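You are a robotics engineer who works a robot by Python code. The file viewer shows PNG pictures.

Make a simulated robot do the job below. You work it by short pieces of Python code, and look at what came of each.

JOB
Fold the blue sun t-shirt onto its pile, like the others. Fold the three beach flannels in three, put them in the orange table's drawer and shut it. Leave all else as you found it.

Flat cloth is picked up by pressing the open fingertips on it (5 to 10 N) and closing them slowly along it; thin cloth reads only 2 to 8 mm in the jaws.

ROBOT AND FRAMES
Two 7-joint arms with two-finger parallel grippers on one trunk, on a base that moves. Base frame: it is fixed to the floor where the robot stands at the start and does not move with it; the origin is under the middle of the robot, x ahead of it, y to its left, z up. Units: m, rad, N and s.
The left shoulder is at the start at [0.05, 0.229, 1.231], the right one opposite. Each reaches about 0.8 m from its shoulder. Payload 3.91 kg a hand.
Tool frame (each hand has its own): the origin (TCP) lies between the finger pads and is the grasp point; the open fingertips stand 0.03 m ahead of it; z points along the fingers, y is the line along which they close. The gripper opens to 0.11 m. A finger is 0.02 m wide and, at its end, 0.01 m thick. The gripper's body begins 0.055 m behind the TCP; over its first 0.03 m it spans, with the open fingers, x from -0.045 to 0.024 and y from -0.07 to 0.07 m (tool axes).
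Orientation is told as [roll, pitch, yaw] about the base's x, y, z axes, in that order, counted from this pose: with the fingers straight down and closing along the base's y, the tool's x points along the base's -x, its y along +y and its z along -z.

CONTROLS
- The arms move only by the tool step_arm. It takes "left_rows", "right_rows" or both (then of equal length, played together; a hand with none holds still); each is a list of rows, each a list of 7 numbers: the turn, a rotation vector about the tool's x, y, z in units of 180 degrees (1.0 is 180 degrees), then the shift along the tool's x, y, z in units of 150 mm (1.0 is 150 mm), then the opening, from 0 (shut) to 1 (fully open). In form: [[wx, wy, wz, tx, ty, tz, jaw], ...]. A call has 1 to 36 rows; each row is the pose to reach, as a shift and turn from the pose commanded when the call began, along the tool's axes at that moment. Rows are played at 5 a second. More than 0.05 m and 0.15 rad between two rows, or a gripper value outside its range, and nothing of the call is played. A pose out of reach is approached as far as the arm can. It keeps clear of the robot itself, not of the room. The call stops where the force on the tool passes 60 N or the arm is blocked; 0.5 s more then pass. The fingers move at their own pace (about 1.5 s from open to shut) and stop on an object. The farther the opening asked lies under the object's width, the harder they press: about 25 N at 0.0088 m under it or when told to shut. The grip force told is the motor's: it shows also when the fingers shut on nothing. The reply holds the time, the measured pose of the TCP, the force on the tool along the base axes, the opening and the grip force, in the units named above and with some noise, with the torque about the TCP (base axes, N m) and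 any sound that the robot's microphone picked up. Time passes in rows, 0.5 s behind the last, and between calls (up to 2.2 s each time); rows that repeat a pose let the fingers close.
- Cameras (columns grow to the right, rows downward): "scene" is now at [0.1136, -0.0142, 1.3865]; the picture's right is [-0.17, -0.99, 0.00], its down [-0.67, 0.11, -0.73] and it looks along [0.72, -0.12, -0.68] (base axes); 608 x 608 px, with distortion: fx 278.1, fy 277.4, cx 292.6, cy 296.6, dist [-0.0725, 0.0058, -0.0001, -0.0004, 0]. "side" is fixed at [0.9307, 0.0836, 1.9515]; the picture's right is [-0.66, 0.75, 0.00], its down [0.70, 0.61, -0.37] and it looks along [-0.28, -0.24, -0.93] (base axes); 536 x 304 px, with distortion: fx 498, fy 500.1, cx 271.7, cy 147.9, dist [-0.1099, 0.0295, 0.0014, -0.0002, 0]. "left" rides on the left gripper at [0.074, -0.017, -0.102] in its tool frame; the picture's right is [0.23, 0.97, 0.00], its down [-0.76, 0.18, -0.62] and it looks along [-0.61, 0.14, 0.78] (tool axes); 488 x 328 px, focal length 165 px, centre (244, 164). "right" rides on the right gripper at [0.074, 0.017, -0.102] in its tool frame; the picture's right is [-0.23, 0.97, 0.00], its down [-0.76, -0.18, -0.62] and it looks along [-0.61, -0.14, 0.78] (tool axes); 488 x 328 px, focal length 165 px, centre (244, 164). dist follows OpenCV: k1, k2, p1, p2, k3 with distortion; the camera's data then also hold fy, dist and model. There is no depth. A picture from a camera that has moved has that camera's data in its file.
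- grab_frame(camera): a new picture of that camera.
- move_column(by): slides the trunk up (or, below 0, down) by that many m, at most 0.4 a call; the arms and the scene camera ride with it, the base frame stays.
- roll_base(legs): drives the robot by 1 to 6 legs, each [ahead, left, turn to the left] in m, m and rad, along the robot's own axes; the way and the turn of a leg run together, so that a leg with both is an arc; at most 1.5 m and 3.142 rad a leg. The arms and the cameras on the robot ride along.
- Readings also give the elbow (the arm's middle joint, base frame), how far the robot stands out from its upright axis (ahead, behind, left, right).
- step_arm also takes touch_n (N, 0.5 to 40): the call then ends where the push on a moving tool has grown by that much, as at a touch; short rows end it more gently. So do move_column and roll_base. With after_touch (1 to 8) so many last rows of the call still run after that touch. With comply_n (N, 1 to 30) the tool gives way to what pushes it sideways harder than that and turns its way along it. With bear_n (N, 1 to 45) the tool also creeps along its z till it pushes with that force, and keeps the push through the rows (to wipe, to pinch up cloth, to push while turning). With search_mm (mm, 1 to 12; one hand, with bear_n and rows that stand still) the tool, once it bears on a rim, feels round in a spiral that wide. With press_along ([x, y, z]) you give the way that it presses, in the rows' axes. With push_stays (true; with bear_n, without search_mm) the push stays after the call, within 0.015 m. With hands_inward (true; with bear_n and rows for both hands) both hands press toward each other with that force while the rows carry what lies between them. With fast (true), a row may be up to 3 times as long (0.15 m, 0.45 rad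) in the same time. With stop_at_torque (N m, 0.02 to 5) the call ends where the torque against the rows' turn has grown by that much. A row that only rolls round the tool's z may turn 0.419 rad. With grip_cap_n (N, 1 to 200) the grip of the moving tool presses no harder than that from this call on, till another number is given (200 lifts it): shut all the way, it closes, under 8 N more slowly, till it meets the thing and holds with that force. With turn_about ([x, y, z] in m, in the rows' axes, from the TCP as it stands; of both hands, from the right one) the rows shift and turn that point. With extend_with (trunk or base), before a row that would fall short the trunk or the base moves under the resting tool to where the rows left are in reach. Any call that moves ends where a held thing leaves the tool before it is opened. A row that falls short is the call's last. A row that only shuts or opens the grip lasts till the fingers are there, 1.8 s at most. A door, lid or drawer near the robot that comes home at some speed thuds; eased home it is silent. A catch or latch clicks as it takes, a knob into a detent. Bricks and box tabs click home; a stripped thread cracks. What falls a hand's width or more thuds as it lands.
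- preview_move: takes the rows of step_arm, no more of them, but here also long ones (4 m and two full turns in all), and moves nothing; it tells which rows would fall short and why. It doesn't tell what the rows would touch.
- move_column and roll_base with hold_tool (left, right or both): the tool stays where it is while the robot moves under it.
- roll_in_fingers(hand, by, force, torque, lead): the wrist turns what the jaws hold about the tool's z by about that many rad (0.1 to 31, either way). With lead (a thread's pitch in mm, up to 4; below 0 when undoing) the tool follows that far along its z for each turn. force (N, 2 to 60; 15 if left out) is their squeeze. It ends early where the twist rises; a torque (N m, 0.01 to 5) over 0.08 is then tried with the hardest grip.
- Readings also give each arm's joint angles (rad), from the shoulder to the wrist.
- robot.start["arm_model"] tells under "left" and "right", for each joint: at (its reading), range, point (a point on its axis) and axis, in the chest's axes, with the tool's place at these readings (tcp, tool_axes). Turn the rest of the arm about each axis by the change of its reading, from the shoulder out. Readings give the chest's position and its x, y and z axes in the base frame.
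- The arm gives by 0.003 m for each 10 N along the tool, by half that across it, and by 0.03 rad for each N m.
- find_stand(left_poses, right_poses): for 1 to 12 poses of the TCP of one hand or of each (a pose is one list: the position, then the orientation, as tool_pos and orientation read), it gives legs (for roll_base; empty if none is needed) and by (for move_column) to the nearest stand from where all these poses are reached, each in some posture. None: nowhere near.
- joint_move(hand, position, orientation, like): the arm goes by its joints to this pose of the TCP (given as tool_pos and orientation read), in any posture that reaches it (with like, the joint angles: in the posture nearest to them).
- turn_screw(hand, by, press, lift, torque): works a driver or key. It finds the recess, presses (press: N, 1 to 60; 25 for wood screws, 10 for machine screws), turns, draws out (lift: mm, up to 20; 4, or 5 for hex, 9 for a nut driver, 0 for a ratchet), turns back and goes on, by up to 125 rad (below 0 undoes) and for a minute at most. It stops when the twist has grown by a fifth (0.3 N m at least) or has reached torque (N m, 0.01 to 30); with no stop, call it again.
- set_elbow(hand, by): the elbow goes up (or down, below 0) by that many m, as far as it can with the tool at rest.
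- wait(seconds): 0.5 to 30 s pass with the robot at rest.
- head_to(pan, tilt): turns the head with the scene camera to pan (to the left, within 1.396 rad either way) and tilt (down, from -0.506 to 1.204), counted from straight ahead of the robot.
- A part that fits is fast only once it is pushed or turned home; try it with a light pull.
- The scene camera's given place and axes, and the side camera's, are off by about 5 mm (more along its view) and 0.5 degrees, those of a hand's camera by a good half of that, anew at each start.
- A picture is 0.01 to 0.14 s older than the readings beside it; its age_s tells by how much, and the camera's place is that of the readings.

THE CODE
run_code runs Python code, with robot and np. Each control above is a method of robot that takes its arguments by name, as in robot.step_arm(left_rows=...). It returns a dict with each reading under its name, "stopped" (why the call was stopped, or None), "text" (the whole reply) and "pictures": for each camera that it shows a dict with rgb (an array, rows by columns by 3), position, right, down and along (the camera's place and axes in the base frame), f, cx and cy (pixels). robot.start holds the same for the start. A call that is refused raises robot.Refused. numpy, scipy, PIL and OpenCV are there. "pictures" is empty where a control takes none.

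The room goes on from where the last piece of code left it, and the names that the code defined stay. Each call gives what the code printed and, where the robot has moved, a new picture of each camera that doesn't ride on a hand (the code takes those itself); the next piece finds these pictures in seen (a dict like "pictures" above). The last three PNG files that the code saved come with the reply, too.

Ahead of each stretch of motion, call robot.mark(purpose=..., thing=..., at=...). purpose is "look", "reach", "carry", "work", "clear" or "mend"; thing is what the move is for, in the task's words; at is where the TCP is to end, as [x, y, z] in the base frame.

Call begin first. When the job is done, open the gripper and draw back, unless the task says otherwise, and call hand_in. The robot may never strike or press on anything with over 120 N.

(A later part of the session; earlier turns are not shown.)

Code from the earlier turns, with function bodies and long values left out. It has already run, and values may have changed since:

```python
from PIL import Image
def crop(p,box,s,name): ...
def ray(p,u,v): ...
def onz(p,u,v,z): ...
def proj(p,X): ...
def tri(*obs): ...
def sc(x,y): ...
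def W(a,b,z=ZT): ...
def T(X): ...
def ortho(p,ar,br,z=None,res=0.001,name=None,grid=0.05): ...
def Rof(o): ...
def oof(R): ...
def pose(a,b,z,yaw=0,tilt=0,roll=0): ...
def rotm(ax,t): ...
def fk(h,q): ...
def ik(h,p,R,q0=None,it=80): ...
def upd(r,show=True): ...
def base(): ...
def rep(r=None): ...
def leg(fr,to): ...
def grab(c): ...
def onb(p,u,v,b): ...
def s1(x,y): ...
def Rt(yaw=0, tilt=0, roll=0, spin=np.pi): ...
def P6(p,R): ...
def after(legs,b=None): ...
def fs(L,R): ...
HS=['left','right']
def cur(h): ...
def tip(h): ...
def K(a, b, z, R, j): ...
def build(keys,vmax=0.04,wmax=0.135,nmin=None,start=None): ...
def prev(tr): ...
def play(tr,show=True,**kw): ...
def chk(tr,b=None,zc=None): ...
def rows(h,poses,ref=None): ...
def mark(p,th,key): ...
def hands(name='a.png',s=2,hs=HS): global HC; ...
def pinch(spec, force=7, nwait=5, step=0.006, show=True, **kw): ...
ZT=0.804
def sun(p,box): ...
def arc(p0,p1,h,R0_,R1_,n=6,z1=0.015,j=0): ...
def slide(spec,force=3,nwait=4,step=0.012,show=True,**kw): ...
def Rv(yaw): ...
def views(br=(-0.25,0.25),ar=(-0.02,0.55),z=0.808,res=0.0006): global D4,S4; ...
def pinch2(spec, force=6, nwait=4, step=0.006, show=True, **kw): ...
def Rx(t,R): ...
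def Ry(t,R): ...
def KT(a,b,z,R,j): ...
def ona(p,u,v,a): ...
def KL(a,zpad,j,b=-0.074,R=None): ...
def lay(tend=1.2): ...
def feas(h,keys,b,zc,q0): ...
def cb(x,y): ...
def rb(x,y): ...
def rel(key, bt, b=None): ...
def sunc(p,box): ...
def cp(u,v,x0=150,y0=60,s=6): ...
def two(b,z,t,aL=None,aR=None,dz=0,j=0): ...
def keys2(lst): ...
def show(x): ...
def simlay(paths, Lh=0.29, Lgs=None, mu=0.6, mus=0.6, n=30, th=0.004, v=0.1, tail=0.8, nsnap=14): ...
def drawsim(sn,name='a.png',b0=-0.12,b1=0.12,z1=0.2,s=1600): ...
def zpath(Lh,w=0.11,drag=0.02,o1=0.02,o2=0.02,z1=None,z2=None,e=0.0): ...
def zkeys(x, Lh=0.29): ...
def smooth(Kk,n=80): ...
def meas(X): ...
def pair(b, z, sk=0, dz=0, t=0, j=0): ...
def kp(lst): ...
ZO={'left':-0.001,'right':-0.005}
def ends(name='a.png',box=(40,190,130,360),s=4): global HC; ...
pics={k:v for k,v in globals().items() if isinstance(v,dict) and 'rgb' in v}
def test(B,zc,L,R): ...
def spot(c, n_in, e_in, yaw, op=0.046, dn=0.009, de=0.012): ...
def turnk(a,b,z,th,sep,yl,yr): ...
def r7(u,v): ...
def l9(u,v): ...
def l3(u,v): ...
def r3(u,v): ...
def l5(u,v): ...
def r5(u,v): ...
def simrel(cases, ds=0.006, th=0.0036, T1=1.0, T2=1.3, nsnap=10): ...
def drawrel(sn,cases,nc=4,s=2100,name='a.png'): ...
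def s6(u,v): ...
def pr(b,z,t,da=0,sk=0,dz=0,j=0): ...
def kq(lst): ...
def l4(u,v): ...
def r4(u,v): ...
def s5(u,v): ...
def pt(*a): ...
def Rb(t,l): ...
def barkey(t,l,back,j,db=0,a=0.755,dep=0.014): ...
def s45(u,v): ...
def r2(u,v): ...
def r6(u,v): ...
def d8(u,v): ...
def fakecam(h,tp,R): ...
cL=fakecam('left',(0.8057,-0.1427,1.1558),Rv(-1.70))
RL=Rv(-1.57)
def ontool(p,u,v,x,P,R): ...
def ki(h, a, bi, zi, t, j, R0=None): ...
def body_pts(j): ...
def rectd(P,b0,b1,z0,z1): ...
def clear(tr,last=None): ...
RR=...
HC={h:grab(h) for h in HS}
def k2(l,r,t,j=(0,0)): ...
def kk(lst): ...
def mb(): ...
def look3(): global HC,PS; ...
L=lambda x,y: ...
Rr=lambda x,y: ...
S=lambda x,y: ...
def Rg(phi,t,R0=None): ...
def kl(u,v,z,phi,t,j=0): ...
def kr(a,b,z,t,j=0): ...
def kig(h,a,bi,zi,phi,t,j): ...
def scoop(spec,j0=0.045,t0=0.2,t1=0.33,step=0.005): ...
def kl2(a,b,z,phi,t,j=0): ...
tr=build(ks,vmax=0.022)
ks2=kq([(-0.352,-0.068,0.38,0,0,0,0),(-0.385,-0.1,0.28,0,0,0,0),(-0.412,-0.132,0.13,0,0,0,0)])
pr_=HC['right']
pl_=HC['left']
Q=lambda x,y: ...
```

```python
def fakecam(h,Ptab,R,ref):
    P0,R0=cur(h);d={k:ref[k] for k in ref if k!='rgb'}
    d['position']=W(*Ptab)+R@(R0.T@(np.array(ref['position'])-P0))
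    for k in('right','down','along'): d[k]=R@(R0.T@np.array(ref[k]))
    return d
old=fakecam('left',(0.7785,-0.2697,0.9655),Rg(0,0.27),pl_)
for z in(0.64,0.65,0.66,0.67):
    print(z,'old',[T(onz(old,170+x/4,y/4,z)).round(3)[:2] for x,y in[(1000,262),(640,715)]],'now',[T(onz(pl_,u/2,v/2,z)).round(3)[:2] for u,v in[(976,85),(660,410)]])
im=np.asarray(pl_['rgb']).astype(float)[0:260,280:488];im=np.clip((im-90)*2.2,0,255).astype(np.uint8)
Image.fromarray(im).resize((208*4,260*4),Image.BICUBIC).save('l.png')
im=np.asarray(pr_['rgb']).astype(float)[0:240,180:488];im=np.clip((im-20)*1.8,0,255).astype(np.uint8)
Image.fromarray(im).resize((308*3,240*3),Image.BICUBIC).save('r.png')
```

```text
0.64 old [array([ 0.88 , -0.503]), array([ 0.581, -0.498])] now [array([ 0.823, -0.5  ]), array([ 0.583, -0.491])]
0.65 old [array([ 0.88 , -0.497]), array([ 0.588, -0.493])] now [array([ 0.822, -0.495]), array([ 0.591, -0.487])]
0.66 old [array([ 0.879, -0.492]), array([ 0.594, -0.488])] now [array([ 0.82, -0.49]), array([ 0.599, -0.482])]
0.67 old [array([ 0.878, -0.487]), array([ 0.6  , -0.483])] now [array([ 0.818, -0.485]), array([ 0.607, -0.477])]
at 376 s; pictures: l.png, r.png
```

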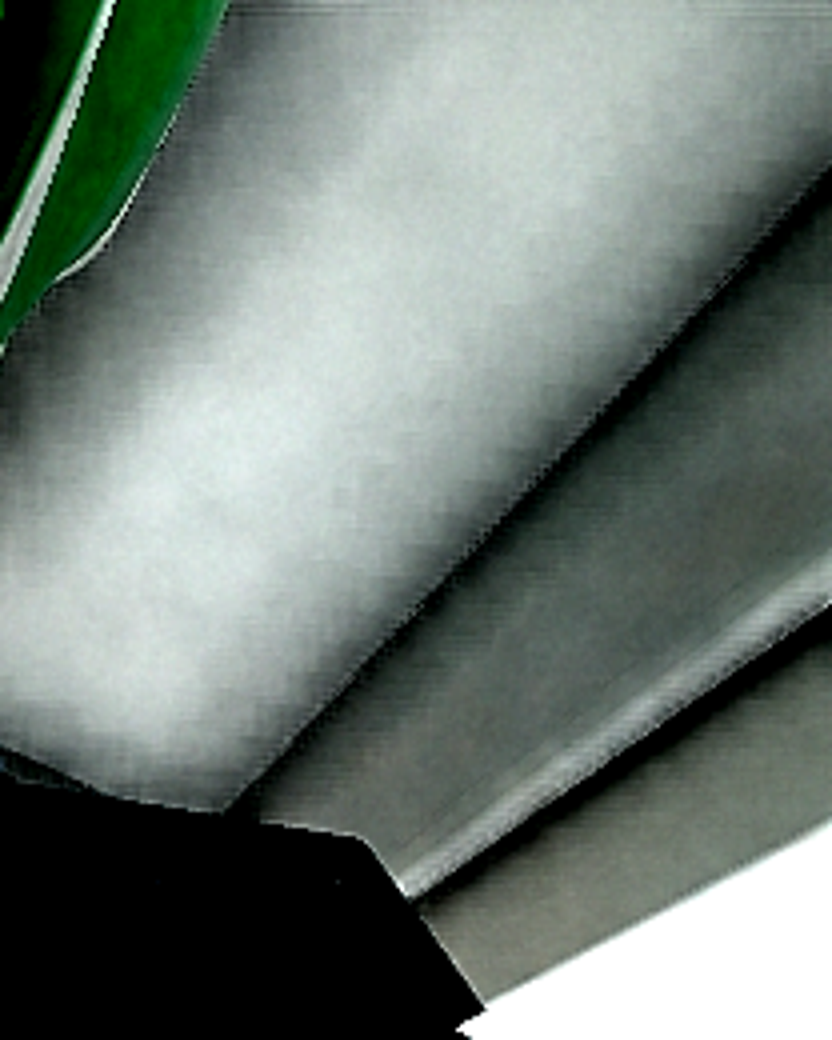

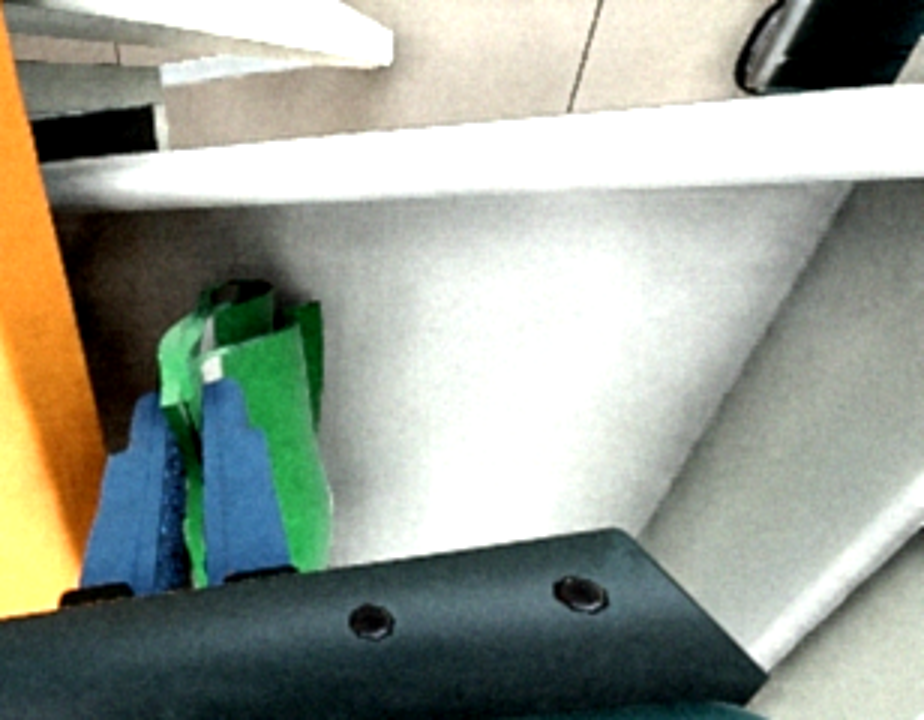

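```python
oldr=fakecam('right',(0.9797,-0.27,0.9622),Rx(0.27,RR),pr_)
print('A corner',pt((oldr,150+580/5,40+265/5),S(640,437)))
print('loop',pt((oldr,150+520/5,40+250/5),S(672,366)))
print('tips z',0.9622-0.03*np.cos(0.27))
oldl=old
print('A left',pt((oldl,170+445/4,480/4),S(100,503)))
for z in(0.64,0.65,0.66,0.67):
    print(z,'now side line',[T(onz(pl_,280+x/4,y/4,z)).round(3)[:2] for x,y in[(0,748),(100,790)]],'old',[T(onz(old,170+x/4,y/4,z)).round(3)[:2] for x,y in[(430,645),(640,715)]],
      'front',[T(onz(pl_,280+x/4,y/4,z)).round(3)[:2] for x,y in[(830,165),(228,808)]])
pd=grab('side');crop(pd,(0,155,70,260),9,'d.png')
```

```text
A corner (array([ 0.9884, -0.2638,  0.8317]), array([0.0025, 0.0025]))
loop (array([ 1.0008, -0.255 ,  0.8644]), array([0.0034, 0.0034]))
tips z 0.9332868731090234
A left (array([ 0.7703, -0.2898,  0.8544]), array([0.0064, 0.0064]))
0.64 now side line [array([ 0.573, -0.401]), array([ 0.575, -0.449])] old [array([ 0.578, -0.337]), array([ 0.581, -0.498])] front [array([ 0.824, -0.499]), array([ 0.596, -0.497])]
0.65 now side line [array([ 0.582, -0.4  ]), array([ 0.584, -0.446])] old [array([ 0.584, -0.336]), array([ 0.588, -0.493])] front [array([ 0.822, -0.494]), array([ 0.603, -0.492])]
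0.66 now side line [array([ 0.59 , -0.399]), array([ 0.592, -0.443])] old [array([ 0.591, -0.334]), array([ 0.594, -0.488])] front [array([ 0.821, -0.489]), array([ 0.611, -0.487])]
0.67 now side line [array([ 0.599, -0.398]), array([ 0.6 , -0.44])] old [array([ 0.597, -0.333]), array([ 0.6  , -0.483])] front [array([ 0.819, -0.484]), array([ 0.618, -0.482])]
at 376 s; pictures: d.png
```

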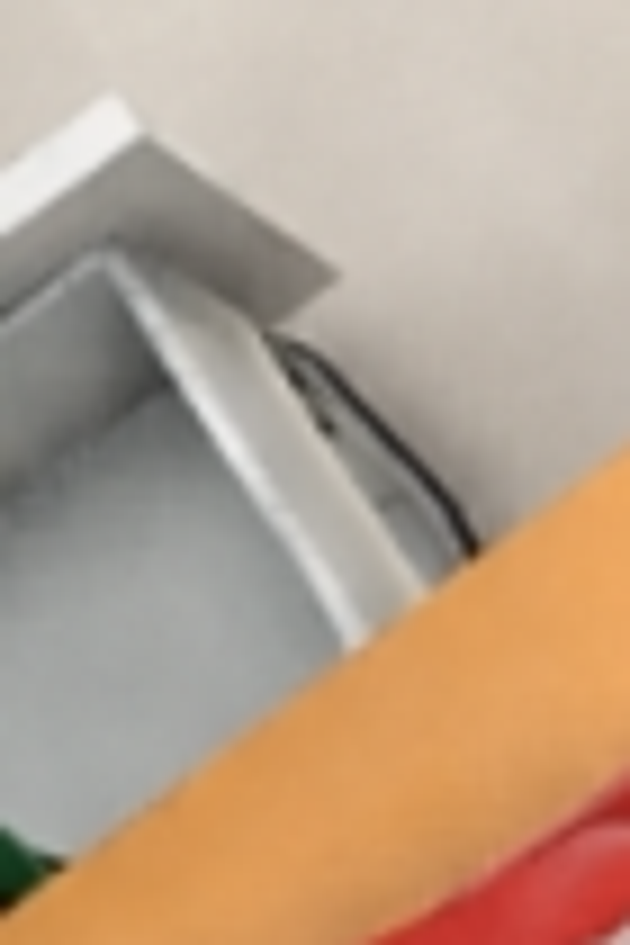

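```python
ks=kq([(-0.345,-0.02,0.38,0,0,0,0),(-0.368,-0.033,0.33,0,0,0,0),(-0.398,-0.06,0.22,0,0,0,0),(-0.42,-0.09,0.11,0,0,0,0),(-0.43,-0.112,0.04,0,0,0,0)])
tr=build(ks,vmax=0.014);clear(tr);p_=prev(tr)
if 'every row' in p_['text']:
    mark('carry','green beach flannel',ks['left'][-1])
    r=play(tr)
    hands('h.png',2)
```

```text
left table [13, 16, 26, 39, 49, 58, 54, 52, 51, 53, 55, 56] 
     panel [92, 95, 87, 74, 65, 55, 46, 37, 29, 20, 13, 9]
right table [12, 15, 25, 39, 48, 54, 50, 48, 48, 50, 53, 54] 
     panel [85, 87, 80, 67, 58, 48, 39, 31, 22, 14, 6, 3]
12 rows: every row is in reach
t 379.2 stopped None base [ 0.854 -0.733  1.575] chest z 1.1495
  left [ 0.7066 -0.4309  0.7206] F [0.4, 0.3, 0.2] w 0.0075 g 10.9 q [ 1.14  0.73 -1.98  2.06 -2.28  1.16 -0.01]
  right [ 0.9124 -0.4312  0.7171] F [-0.3, 0.2, -0.1] w 0.0071 g 11.6 q [ 0.78  0.47 -1.57  1.91 -2.4   1.48  2.93]
  > left joints allow a turn about the tool's z of: [3.316, -3.84] | right joints allow a turn about the tool's z of: [0.524, -6.283] | stops so far: 1
at 379 s; pictures: scene, side, h.png
```

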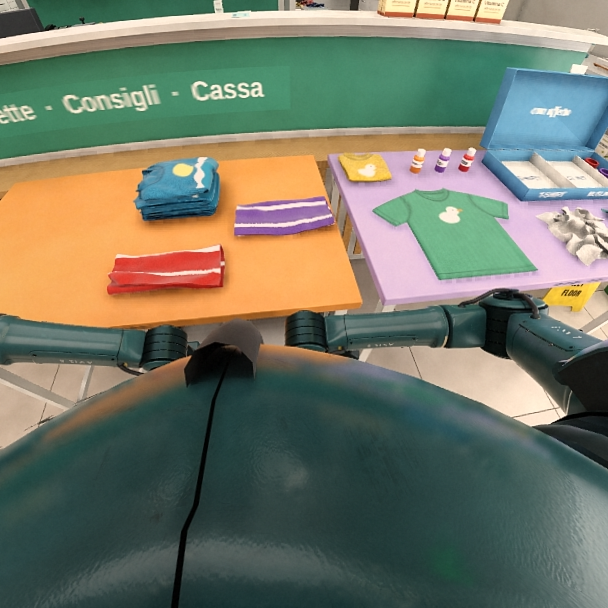

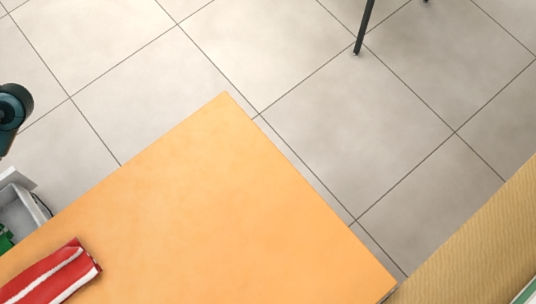

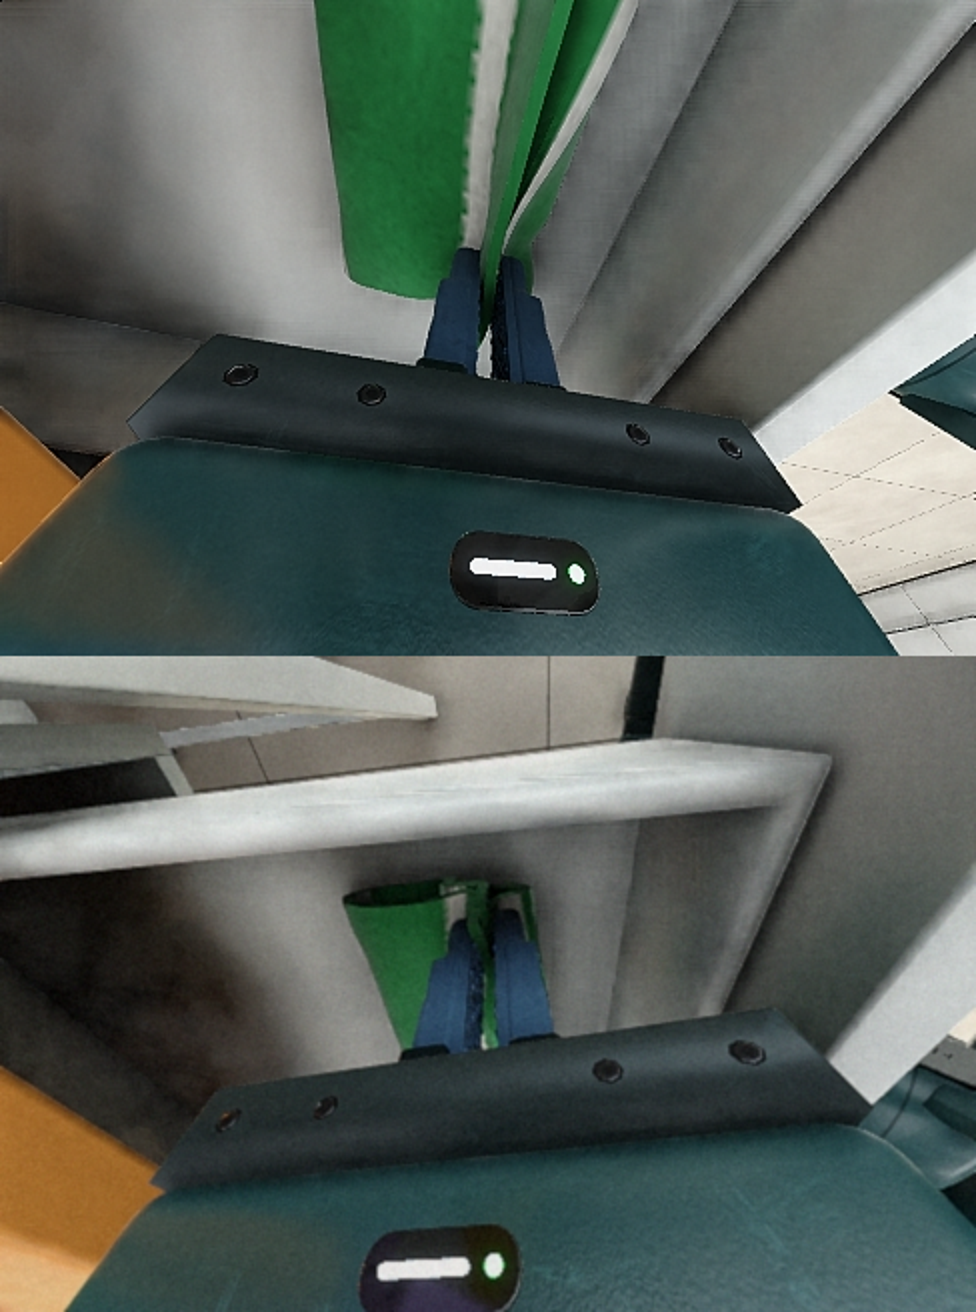

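```python
def bright(p,box,s,name,g=0.6):
    im=np.asarray(p['rgb']).astype(float)[box[1]:box[3],box[0]:box[2]]/255
    Image.fromarray((im**g*255).astype(np.uint8)).resize(((box[2]-box[0])*s,(box[3]-box[1])*s),Image.BICUBIC).save(name)
bright(HC['right'],(160,90,300,200),7,'r.png');bright(HC['left'],(150,0,340,190),5,'l.png')
pr_=HC['right'];pl_=HC['left']
for z in(0.65,0.66,0.67,0.68):
    print(z,'front L',[T(onz(pl_,u/2,v/2,z)).round(3)[:2] for u,v in[(735,0),(562,345)]],'side',[T(onz(pl_,u/2,v/2,z)).round(3)[:2] for u,v in[(0,303),(200,338)]],'front R',[T(onz(pr_,u/2,(v-656)/2,z)).round(3)[:2] for u,v in[(637,825),(615,1020)]])
print('back edge L',T(onz(pl_,345/2,270/2,0.675)).round(3),T(onz(pl_,315/2,0,0.675)).round(3),'R',T(onz(pr_,345/2,(900-656)/2,0.672)).round(3))
crop(grab('side'),(0,200,60,290),10,'d.png')
```

```text
0.65 front L [array([ 0.819, -0.493]), array([ 0.647, -0.493])] side [array([ 0.581, -0.115]), array([ 0.585, -0.244])] front R [array([ 0.943, -0.5  ]), array([ 0.815, -0.506])]
0.66 front L [array([ 0.817, -0.489]), array([ 0.654, -0.488])] side [array([ 0.593, -0.132]), array([ 0.596, -0.254])] front R [array([ 0.946, -0.497]), array([ 0.826, -0.503])]
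0.67 front L [array([ 0.815, -0.485]), array([ 0.662, -0.484])] side [array([ 0.604, -0.15 ]), array([ 0.607, -0.264])] front R [array([ 0.949, -0.493]), array([ 0.836, -0.499])]
0.68 front L [array([ 0.813, -0.48 ]), array([ 0.67, -0.48])] side [array([ 0.616, -0.167]), array([ 0.618, -0.274])] front R [array([ 0.951, -0.49 ]), array([ 0.846, -0.495])]
back edge L [ 0.684 -0.358  0.675] [ 0.784 -0.352  0.675] R [ 0.929 -0.361  0.672]
at 379 s; pictures: r.png, l.png, d.png
```

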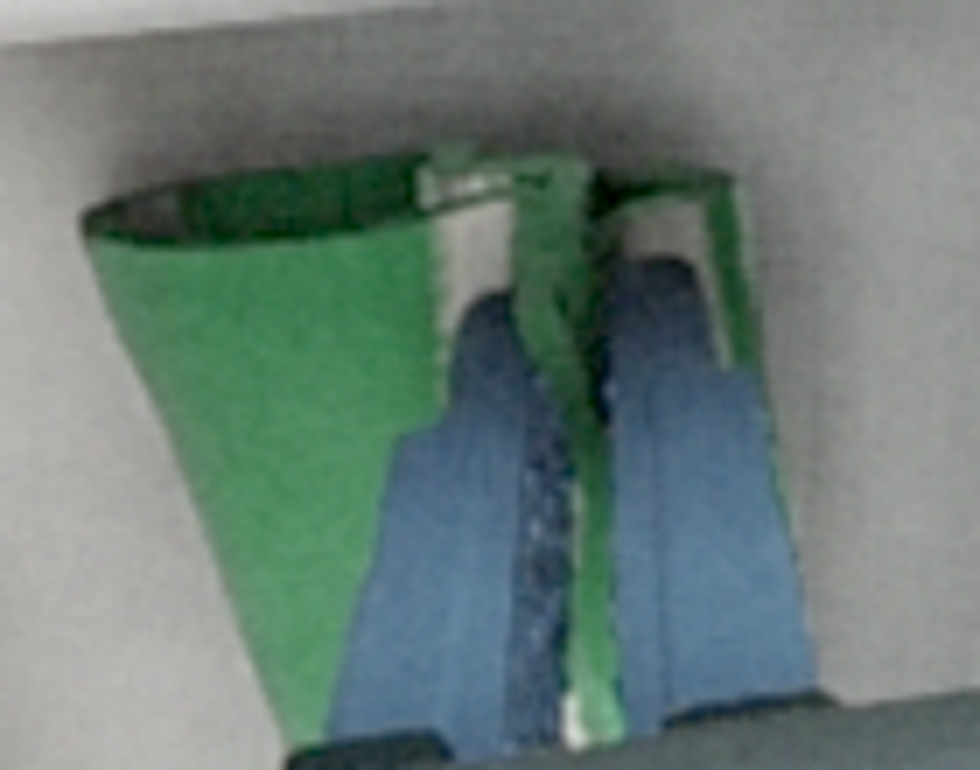

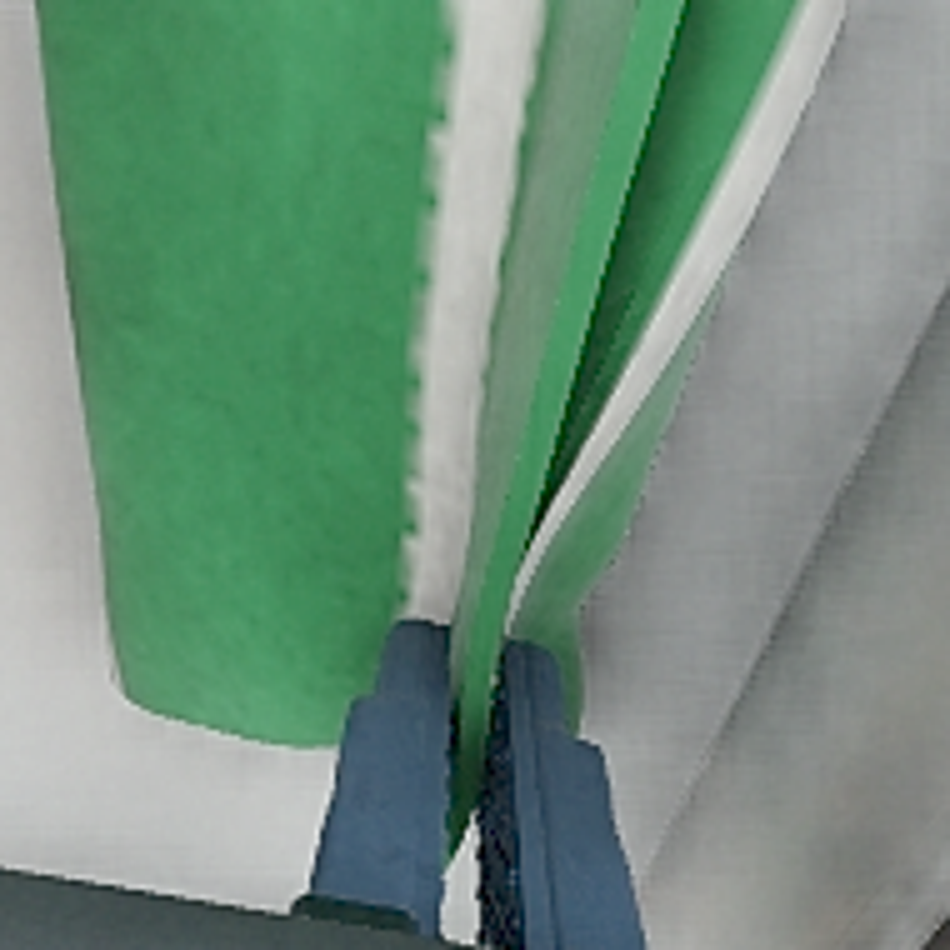

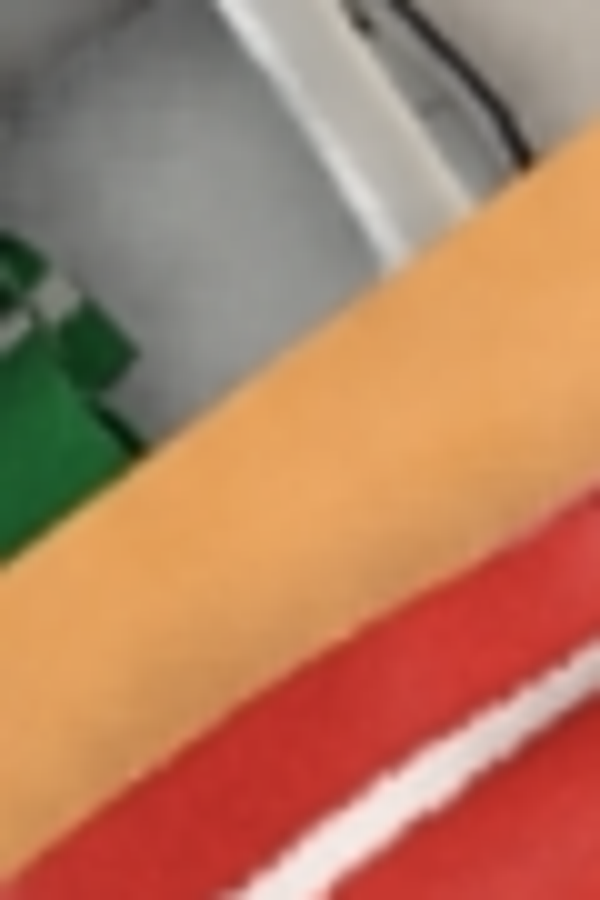

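```python
ks=kq([(-0.429,-0.109,0.04,0,0,0,0.03),(-0.428,-0.104,0.04,0,0,0,0.056),(-0.42,-0.07,0.05,0,0,0,0.056),(-0.40,-0.01,0.08,0,0,0,0.05)])
tr=build(ks,vmax=0.022,nmin=[2,2,2,2]);clear(tr);p_=prev(tr)
if 'every row' in p_['text']:
    mark('clear','green beach flannel',ks['left'][-1])
    r=play(tr)
    HC={h:grab(h) for h in HS}
    bright(HC['right'],(150,70,350,200),5,'r.png');bright(HC['left'],(150,0,370,190),4,'l.png')
    crop(grab('side'),(0,180,60,290),8,'d.png')
```

```text
left table [56, 55, 55, 54, 52, 50, 55, 50, 49] 
     panel [9, 10, 11, 12, 24, 35, 42, 55, 71]
right table [54, 53, 53, 52, 49, 47, 52, 49, 46] 
     panel [4, 5, 5, 6, 17, 34, 41, 52, 69]
9 rows: every row is in reach
t 381.4 stopped None base [ 0.854 -0.733  1.575] chest z 1.1494
  left [ 0.7074 -0.4024  0.8228] F [-0.3, 0.4, 0.0] w 0.049 g 0.1 q [ 1.37  0.78 -1.87  2.21 -2.05  1.32 -0.05]
  right [ 0.9138 -0.402   0.8197] F [0.0, 0.3, -0.5] w 0.05 g 0.1 q [ 0.93  0.48 -1.41  2.07 -2.22  1.69  2.95]
  > left joints allow a turn about the tool's z of: [3.142, -3.665] | right joints allow a turn about the tool's z of: [0.349, -6.283] | stops so far: 1
at 381 s; pictures: scene, side, r.png, l.png, d.png
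```

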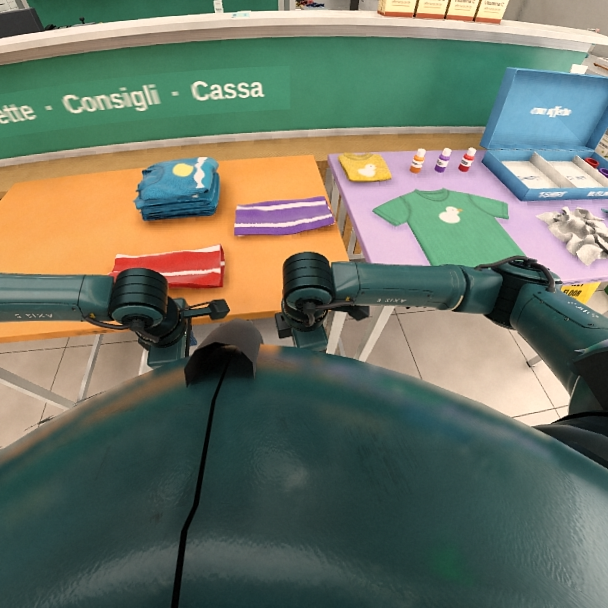

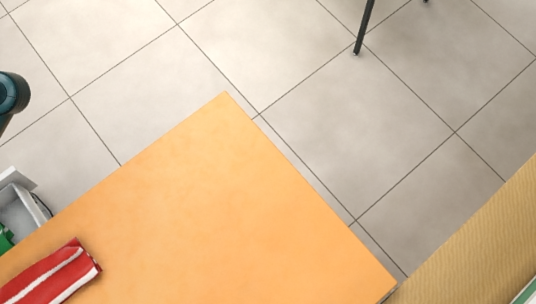

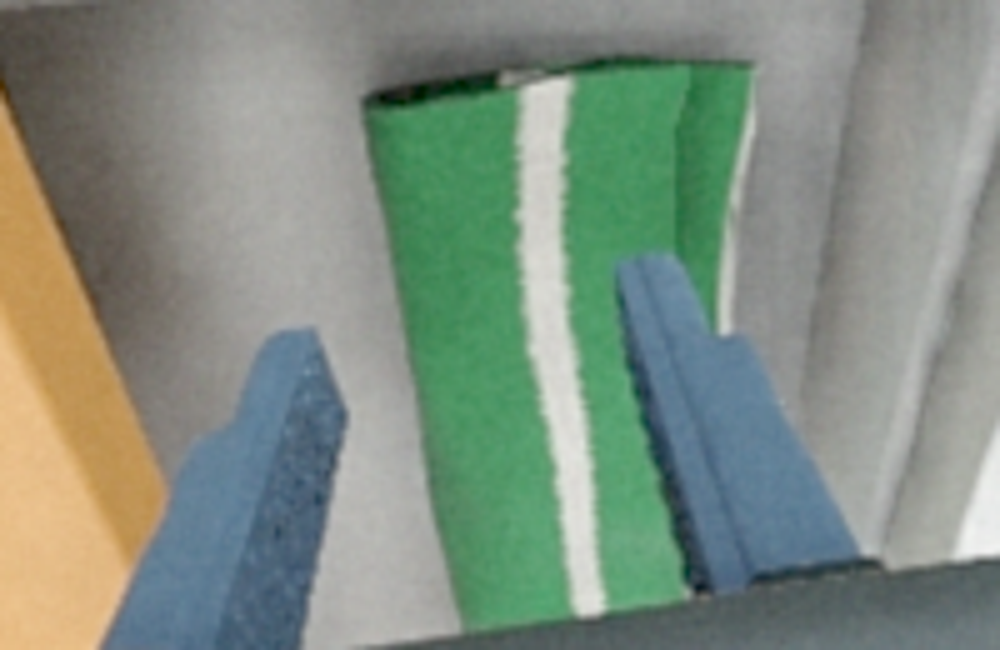

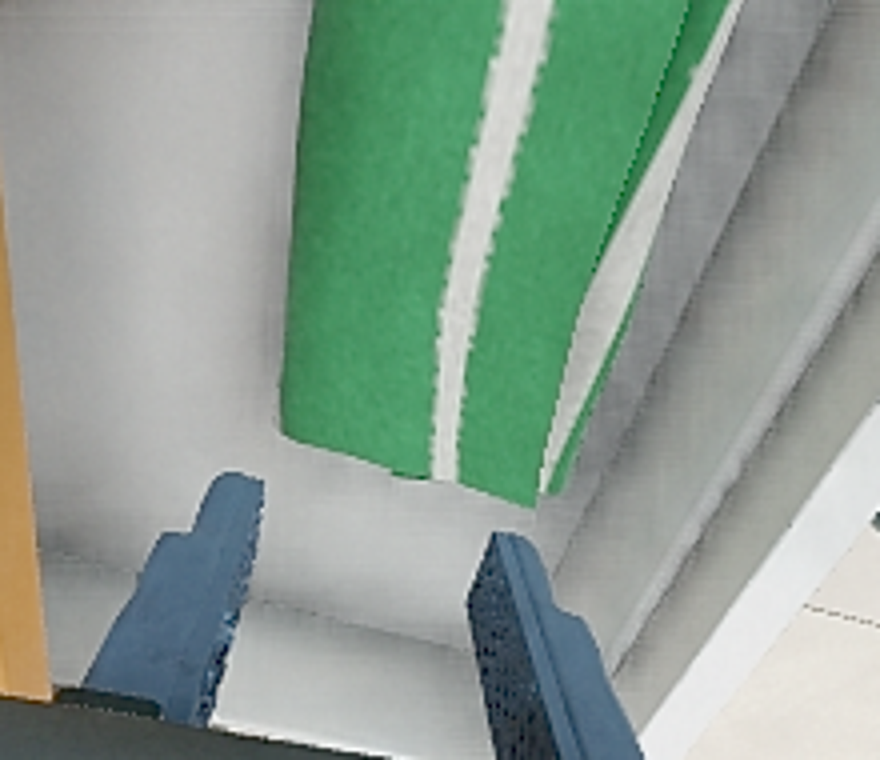

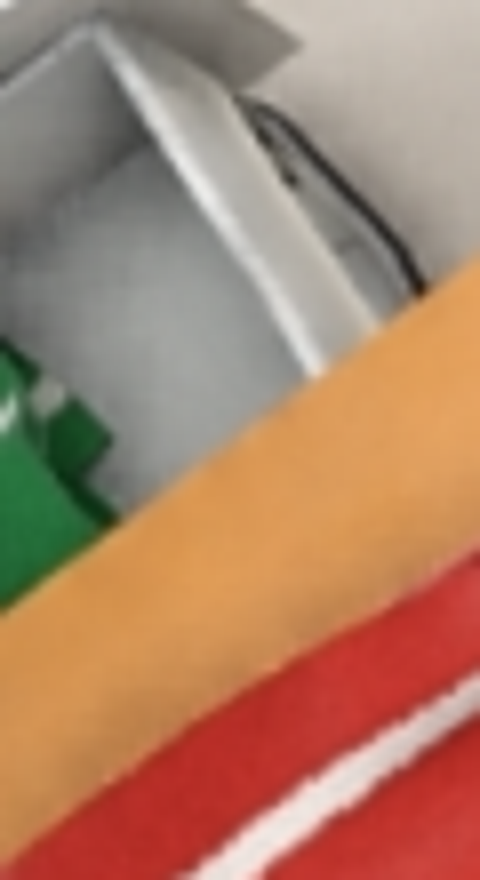

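```python
i1=ortho(HC['left'],(0.64,0.84),(-0.52,-0.30),z=0.673,res=0.0004,grid=0.02)
i2=ortho(HC['right'],(0.78,0.98),(-0.52,-0.30),z=0.670,res=0.0004,grid=0.02)
im=np.vstack([i2,i1]).astype(float)/255;Image.fromarray((im**0.65*255).astype(np.uint8)).save('o.png')
pd=grab('side')
print('A corner side',T(onz(pd,112/8,180+440/8,0.663)).round(3),'loop',T(onz(pd,115/8,180+520/8,0.672)).round(3))
print('A corner',pt((pd,112/8,180+440/8),(HC['left'],150+392/4,476/4)))
PS=grab('scene');ortho(PS,(0.46,1.10),(-0.30,0.10),z=ZT+0.012,res=0.0006,name='s.png');
```

```text
A corner side [ 0.665 -0.408  0.663] loop [ 0.675 -0.38   0.672]
A corner (array([ 0.6681, -0.4072,  0.6587]), array([0.0034, 0.0034]))
at 381 s; pictures: o.png, s.png
```

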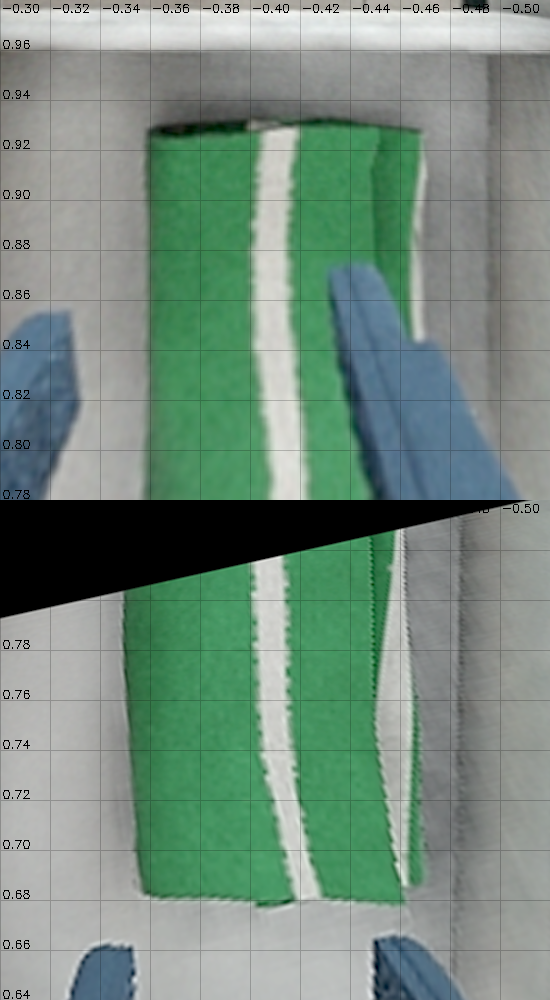

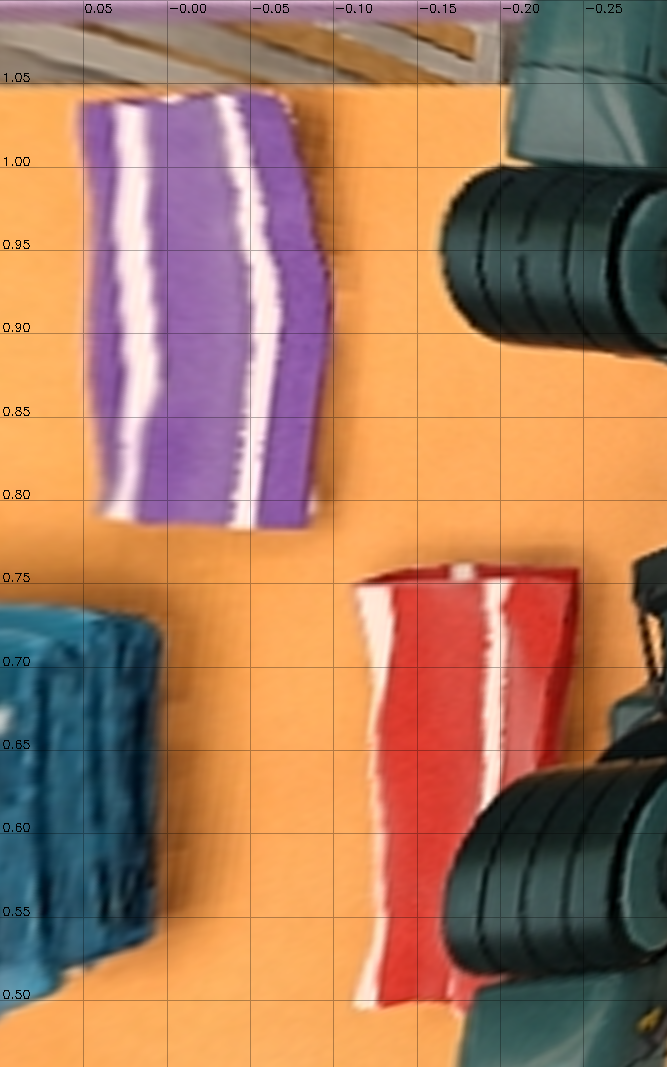

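```python
cands=[]
for k,v in list(globals().items()):
    if isinstance(v,dict):
        if 'rgb' in v: cands.append((k,v))
        else:
            for k2,v2 in v.items():
                if isinstance(v2,dict) and 'rgb' in v2: cands.append((k+'.'+str(k2),v2))
                elif isinstance(v2,dict):
                    for k3,v3 in v2.items():
                        if isinstance(v3,dict) and 'rgb' in v3: cands.append((k+'.'+str(k2)+'.'+str(k3),v3))
for k,v in cands: print(k,np.asarray(v['rgb']).shape,T(v['position']).round(2))
```

```text
seen.scene (608, 608, 3) [ 0.87 -0.63  1.29]
seen.side (304, 536, 3) [0.3  0.23 1.95]
D (304, 536, 3) [0.3  0.23 1.95]
cL (328, 488, 3) [ 0.88 -0.13  1.26]
p (328, 488, 3) [ 0.89 -0.26  1.02]
ST.pictures.scene (608, 608, 3) [-0.49  0.    1.39]
ST.pictures.right (328, 488, 3) [-0.3  -0.16  1.07]
ST.pictures.left (328, 488, 3) [-0.26  0.12  1.13]
ST.pictures.side (304, 536, 3) [0.3  0.23 1.95]
S1 (608, 608, 3) [-0.13 -0.63  1.39]
D1 (304, 536, 3) [0.3  0.23 1.95]
S2 (608, 608, 3) [ 0.31 -0.37  1.29]
D2 (304, 536, 3) [0.3  0.23 1.95]
HC.left (328, 488, 3) [ 0.78 -0.39  0.93]
HC.right (328, 488, 3) [ 0.99 -0.42  0.92]
S3 (608, 608, 3) [ 0.31 -0.37  1.29]
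D3 (304, 536, 3) [0.3  0.23 1.95]
S4 (608, 608, 3) [ 0.84 -0.81  1.29]
D4 (304, 536, 3) [0.3  0.23 1.95]
HR0 (328, 488, 3) [0.48 0.2  0.93]
D5 (304, 536, 3) [0.3  0.23 1.95]
C2 (328, 488, 3) [-0.12  0.    0.79]
S5 (608, 608, 3) [ 0.46 -0.4   1.29]
S6 (608, 608, 3) [ 0.46 -0.4   1.29]
CA (328, 488, 3) [0.45 0.02 0.93]
CB (328, 488, 3) [0.38 0.03 0.99]
CC (328, 488, 3) [0.63 0.11 1.02]
CD (328, 488, 3) [0.59 0.09 1.12]
CR (328, 488, 3) [ 0.75 -0.19  1.1 ]
CR0 (328, 488, 3) [ 0.75 -0.19  1.1 ]
pics.S (608, 608, 3) [-0.49  0.    1.39]
pics.D (304, 536, 3) [0.3  0.23 1.95]
pics.S1 (608, 608, 3) [-0.13 -0.63  1.39]
pics.D1 (304, 536, 3) [0.3  0.23 1.95]
pics.S2 (608, 608, 3) [ 0.31 -0.37  1.29]
pics.D2 (304, 536, 3) [0.3  0.23 1.95]
pics.S3 (608, 608, 3) [ 0.31 -0.37  1.29]
pics.D3 (304, 536, 3) [0.3  0.23 1.95]
pics.S4 (608, 608, 3) [ 0.65 -0.46  1.29]
pics.D4 (304, 536, 3) [0.3  0.23 1.95]
pics.HR0 (328, 488, 3) [0.48 0.2  0.93]
pics.D5 (304, 536, 3) [0.3  0.23 1.95]
pics.C2 (328, 488, 3) [-0.12  0.    0.79]
pics.S5 (608, 608, 3) [ 0.46 -0.4   1.29]
pics.S6 (608, 608, 3) [ 0.46 -0.4   1.29]
pics.CA (328, 488, 3) [0.45 0.02 0.93]
pics.CB (328, 488, 3) [0.38 0.03 0.99]
pics.CC (328, 488, 3) [0.63 0.11 1.02]
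pics.CD (328, 488, 3) [0.59 0.09 1.12]
pics.CR (328, 488, 3) [ 0.75 -0.19  1.1 ]
pics.CR0 (328, 488, 3) [ 0.75 -0.19  1.1 ]
P0.scene (608, 608, 3) [-0.49  0.    1.39]
P0.right (328, 488, 3) [-0.3  -0.16  1.07]
P0.left (328, 488, 3) [-0.26  0.12  1.13]
P0.side (304, 536, 3) [0.3  0.23 1.95]
pr_ (328, 488, 3) [ 0.99 -0.44  0.82]
ps (608, 608, 3) [ 0.87 -0.63  1.29]
pd (304, 536, 3) [0.3  0.23 1.95]
PS (608, 608, 3) [ 0.87 -0.63  1.29]
pl_ (328, 488, 3) [ 0.78 -0.42  0.82]
at 381 s; pictures: none, as the robot has not moved
```

```python
ortho(pics['S4'],(0.74,1.08),(-0.34,0.34),z=ZT+0.002,res=0.0006,name='s.png',grid=0.05);
ortho(cL,(0.74,1.08),(-0.34,0.34),z=ZT+0.002,res=0.0006,name='l.png',grid=0.05);
ortho(pics['S6'],(0.44,1.08),(-0.34,0.34),z=ZT+0.002,res=0.0007,name='r.png',grid=0.05);
```

```text
at 381 s; pictures: s.png, l.png, r.png
```

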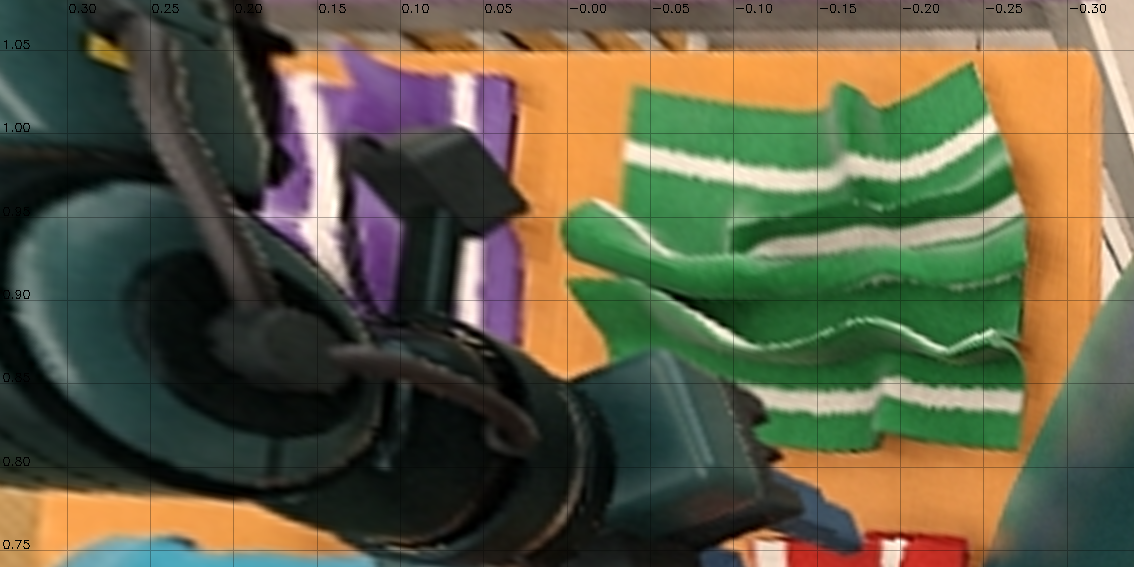

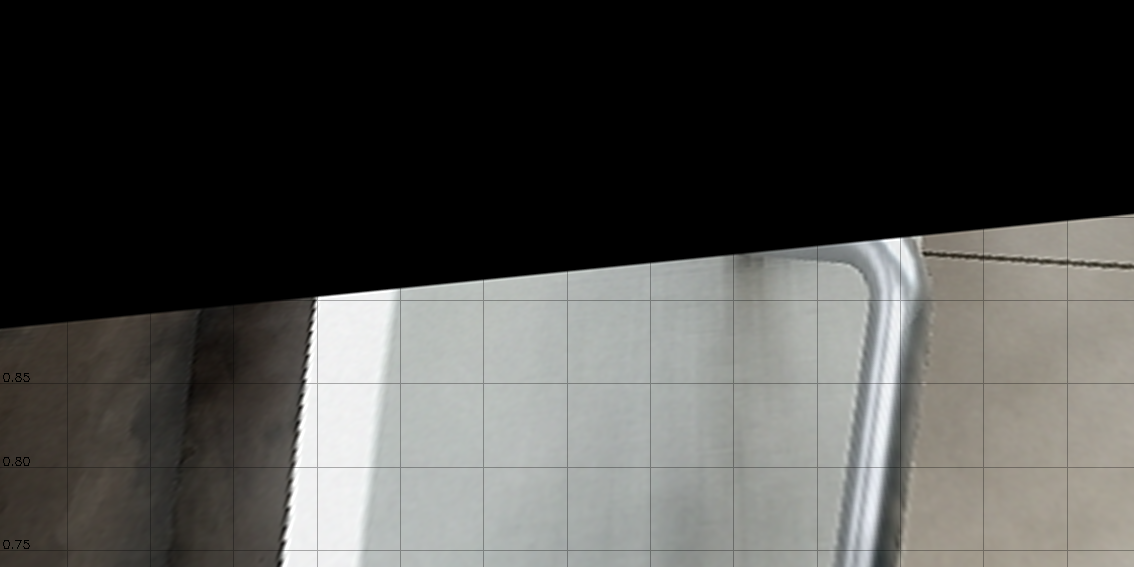

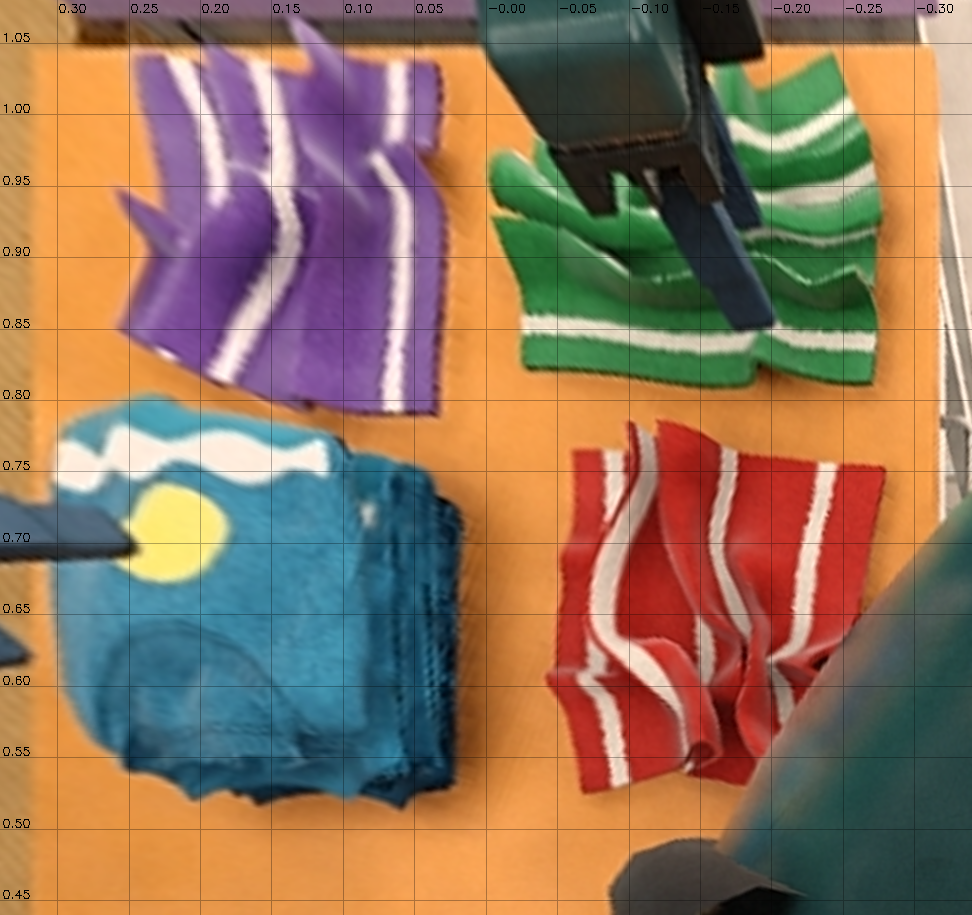

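```python
def k2(l,r,t,j=(0,0)):
    tl,tr_=(t,t) if np.isscalar(t) else t
    return (KT(l[0],l[1],l[2]+ZO['left'],Rx(tl,RL),j[0]),KT(r[0],r[1],r[2]+ZO['right'],Rx(tr_,RR),j[1]))
J=(0.05,0.05)
ks=kk([((0.715,-0.375,0.05),(0.921,-0.375,0.05),0.12,J),((0.775,-0.25,0.085),(0.98,-0.245,0.085),0.18,J),((0.815,-0.088,0.05),(1.022,-0.078,0.05),(0.24,0.2),(0.048,0.048))])
tr=build(ks,vmax=0.035);chk(tr);clear(tr);p_=prev(tr)
if 'every row' in p_['text']:
    mark('reach','purple beach flannel',ks['left'][-1])
    r=play(tr)
    ends('e.png',box=(40,200,130,350),s=4)
    i1=ortho(HC['left'],(0.74,0.92),(-0.16,0.08),z=ZT+0.012,res=0.0004,grid=0.02)
    i2=ortho(HC['right'],(0.92,1.10),(-0.16,0.08),z=ZT+0.012,res=0.0004,grid=0.02)
    Image.fromarray(np.vstack([i2,i1])).save('o.png')
```

```text
left err 0.0001 at 11 wrist dist 0.303 0.582 
  qmin [ 1.44  0.03 -1.82  0.76 -1.96  1.24 -0.81] qmax [ 1.55  0.78 -1.66  2.23 -1.75  1.41 -0.06]
right err 0.0001 at 12 wrist dist 0.334 0.57 
  qmin [ 0.99  0.3  -1.36  0.87 -2.15  1.41  1.98] qmax [ 1.28  0.59 -1.21  2.12 -2.03  1.78  2.95]
left table [49, 59, 66, 75, 76, 77, 78, 77, 74, 69, 62, 53, 41] 
     panel [95, 120, 142, 167, 193, 219, 244, 267, 289, 309, 328, 346, 366]
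right table [46, 55, 61, 71, 71, 72, 74, 73, 70, 65, 59, 50, 38] 
     panel [92, 116, 139, 165, 192, 220, 246, 270, 291, 311, 331, 351, 372]
13 rows: every row is in reach
t 384.7 stopped None base [ 0.854 -0.733  1.575] chest z 1.1474
  left [ 0.8152 -0.0944  0.882 ] F [-0.4, 0.2, 0.1] w 0.049 g 0.0 q [ 1.46  0.05 -1.66  0.77 -1.75  1.25 -0.8 ]
  right [ 1.0215 -0.0842  0.878 ] F [-0.2, 0.2, -0.3] w 0.0469 g 0.0 q [ 1.28  0.29 -1.23  0.87 -2.06  1.41  2.  ]
  > left joints allow a turn about the tool's z of: [2.094, -3.84] | right joints allow a turn about the tool's z of: [1.047, -4.887] | stops so far: 1
at 385 s; pictures: scene, side, e.png, o.png
```

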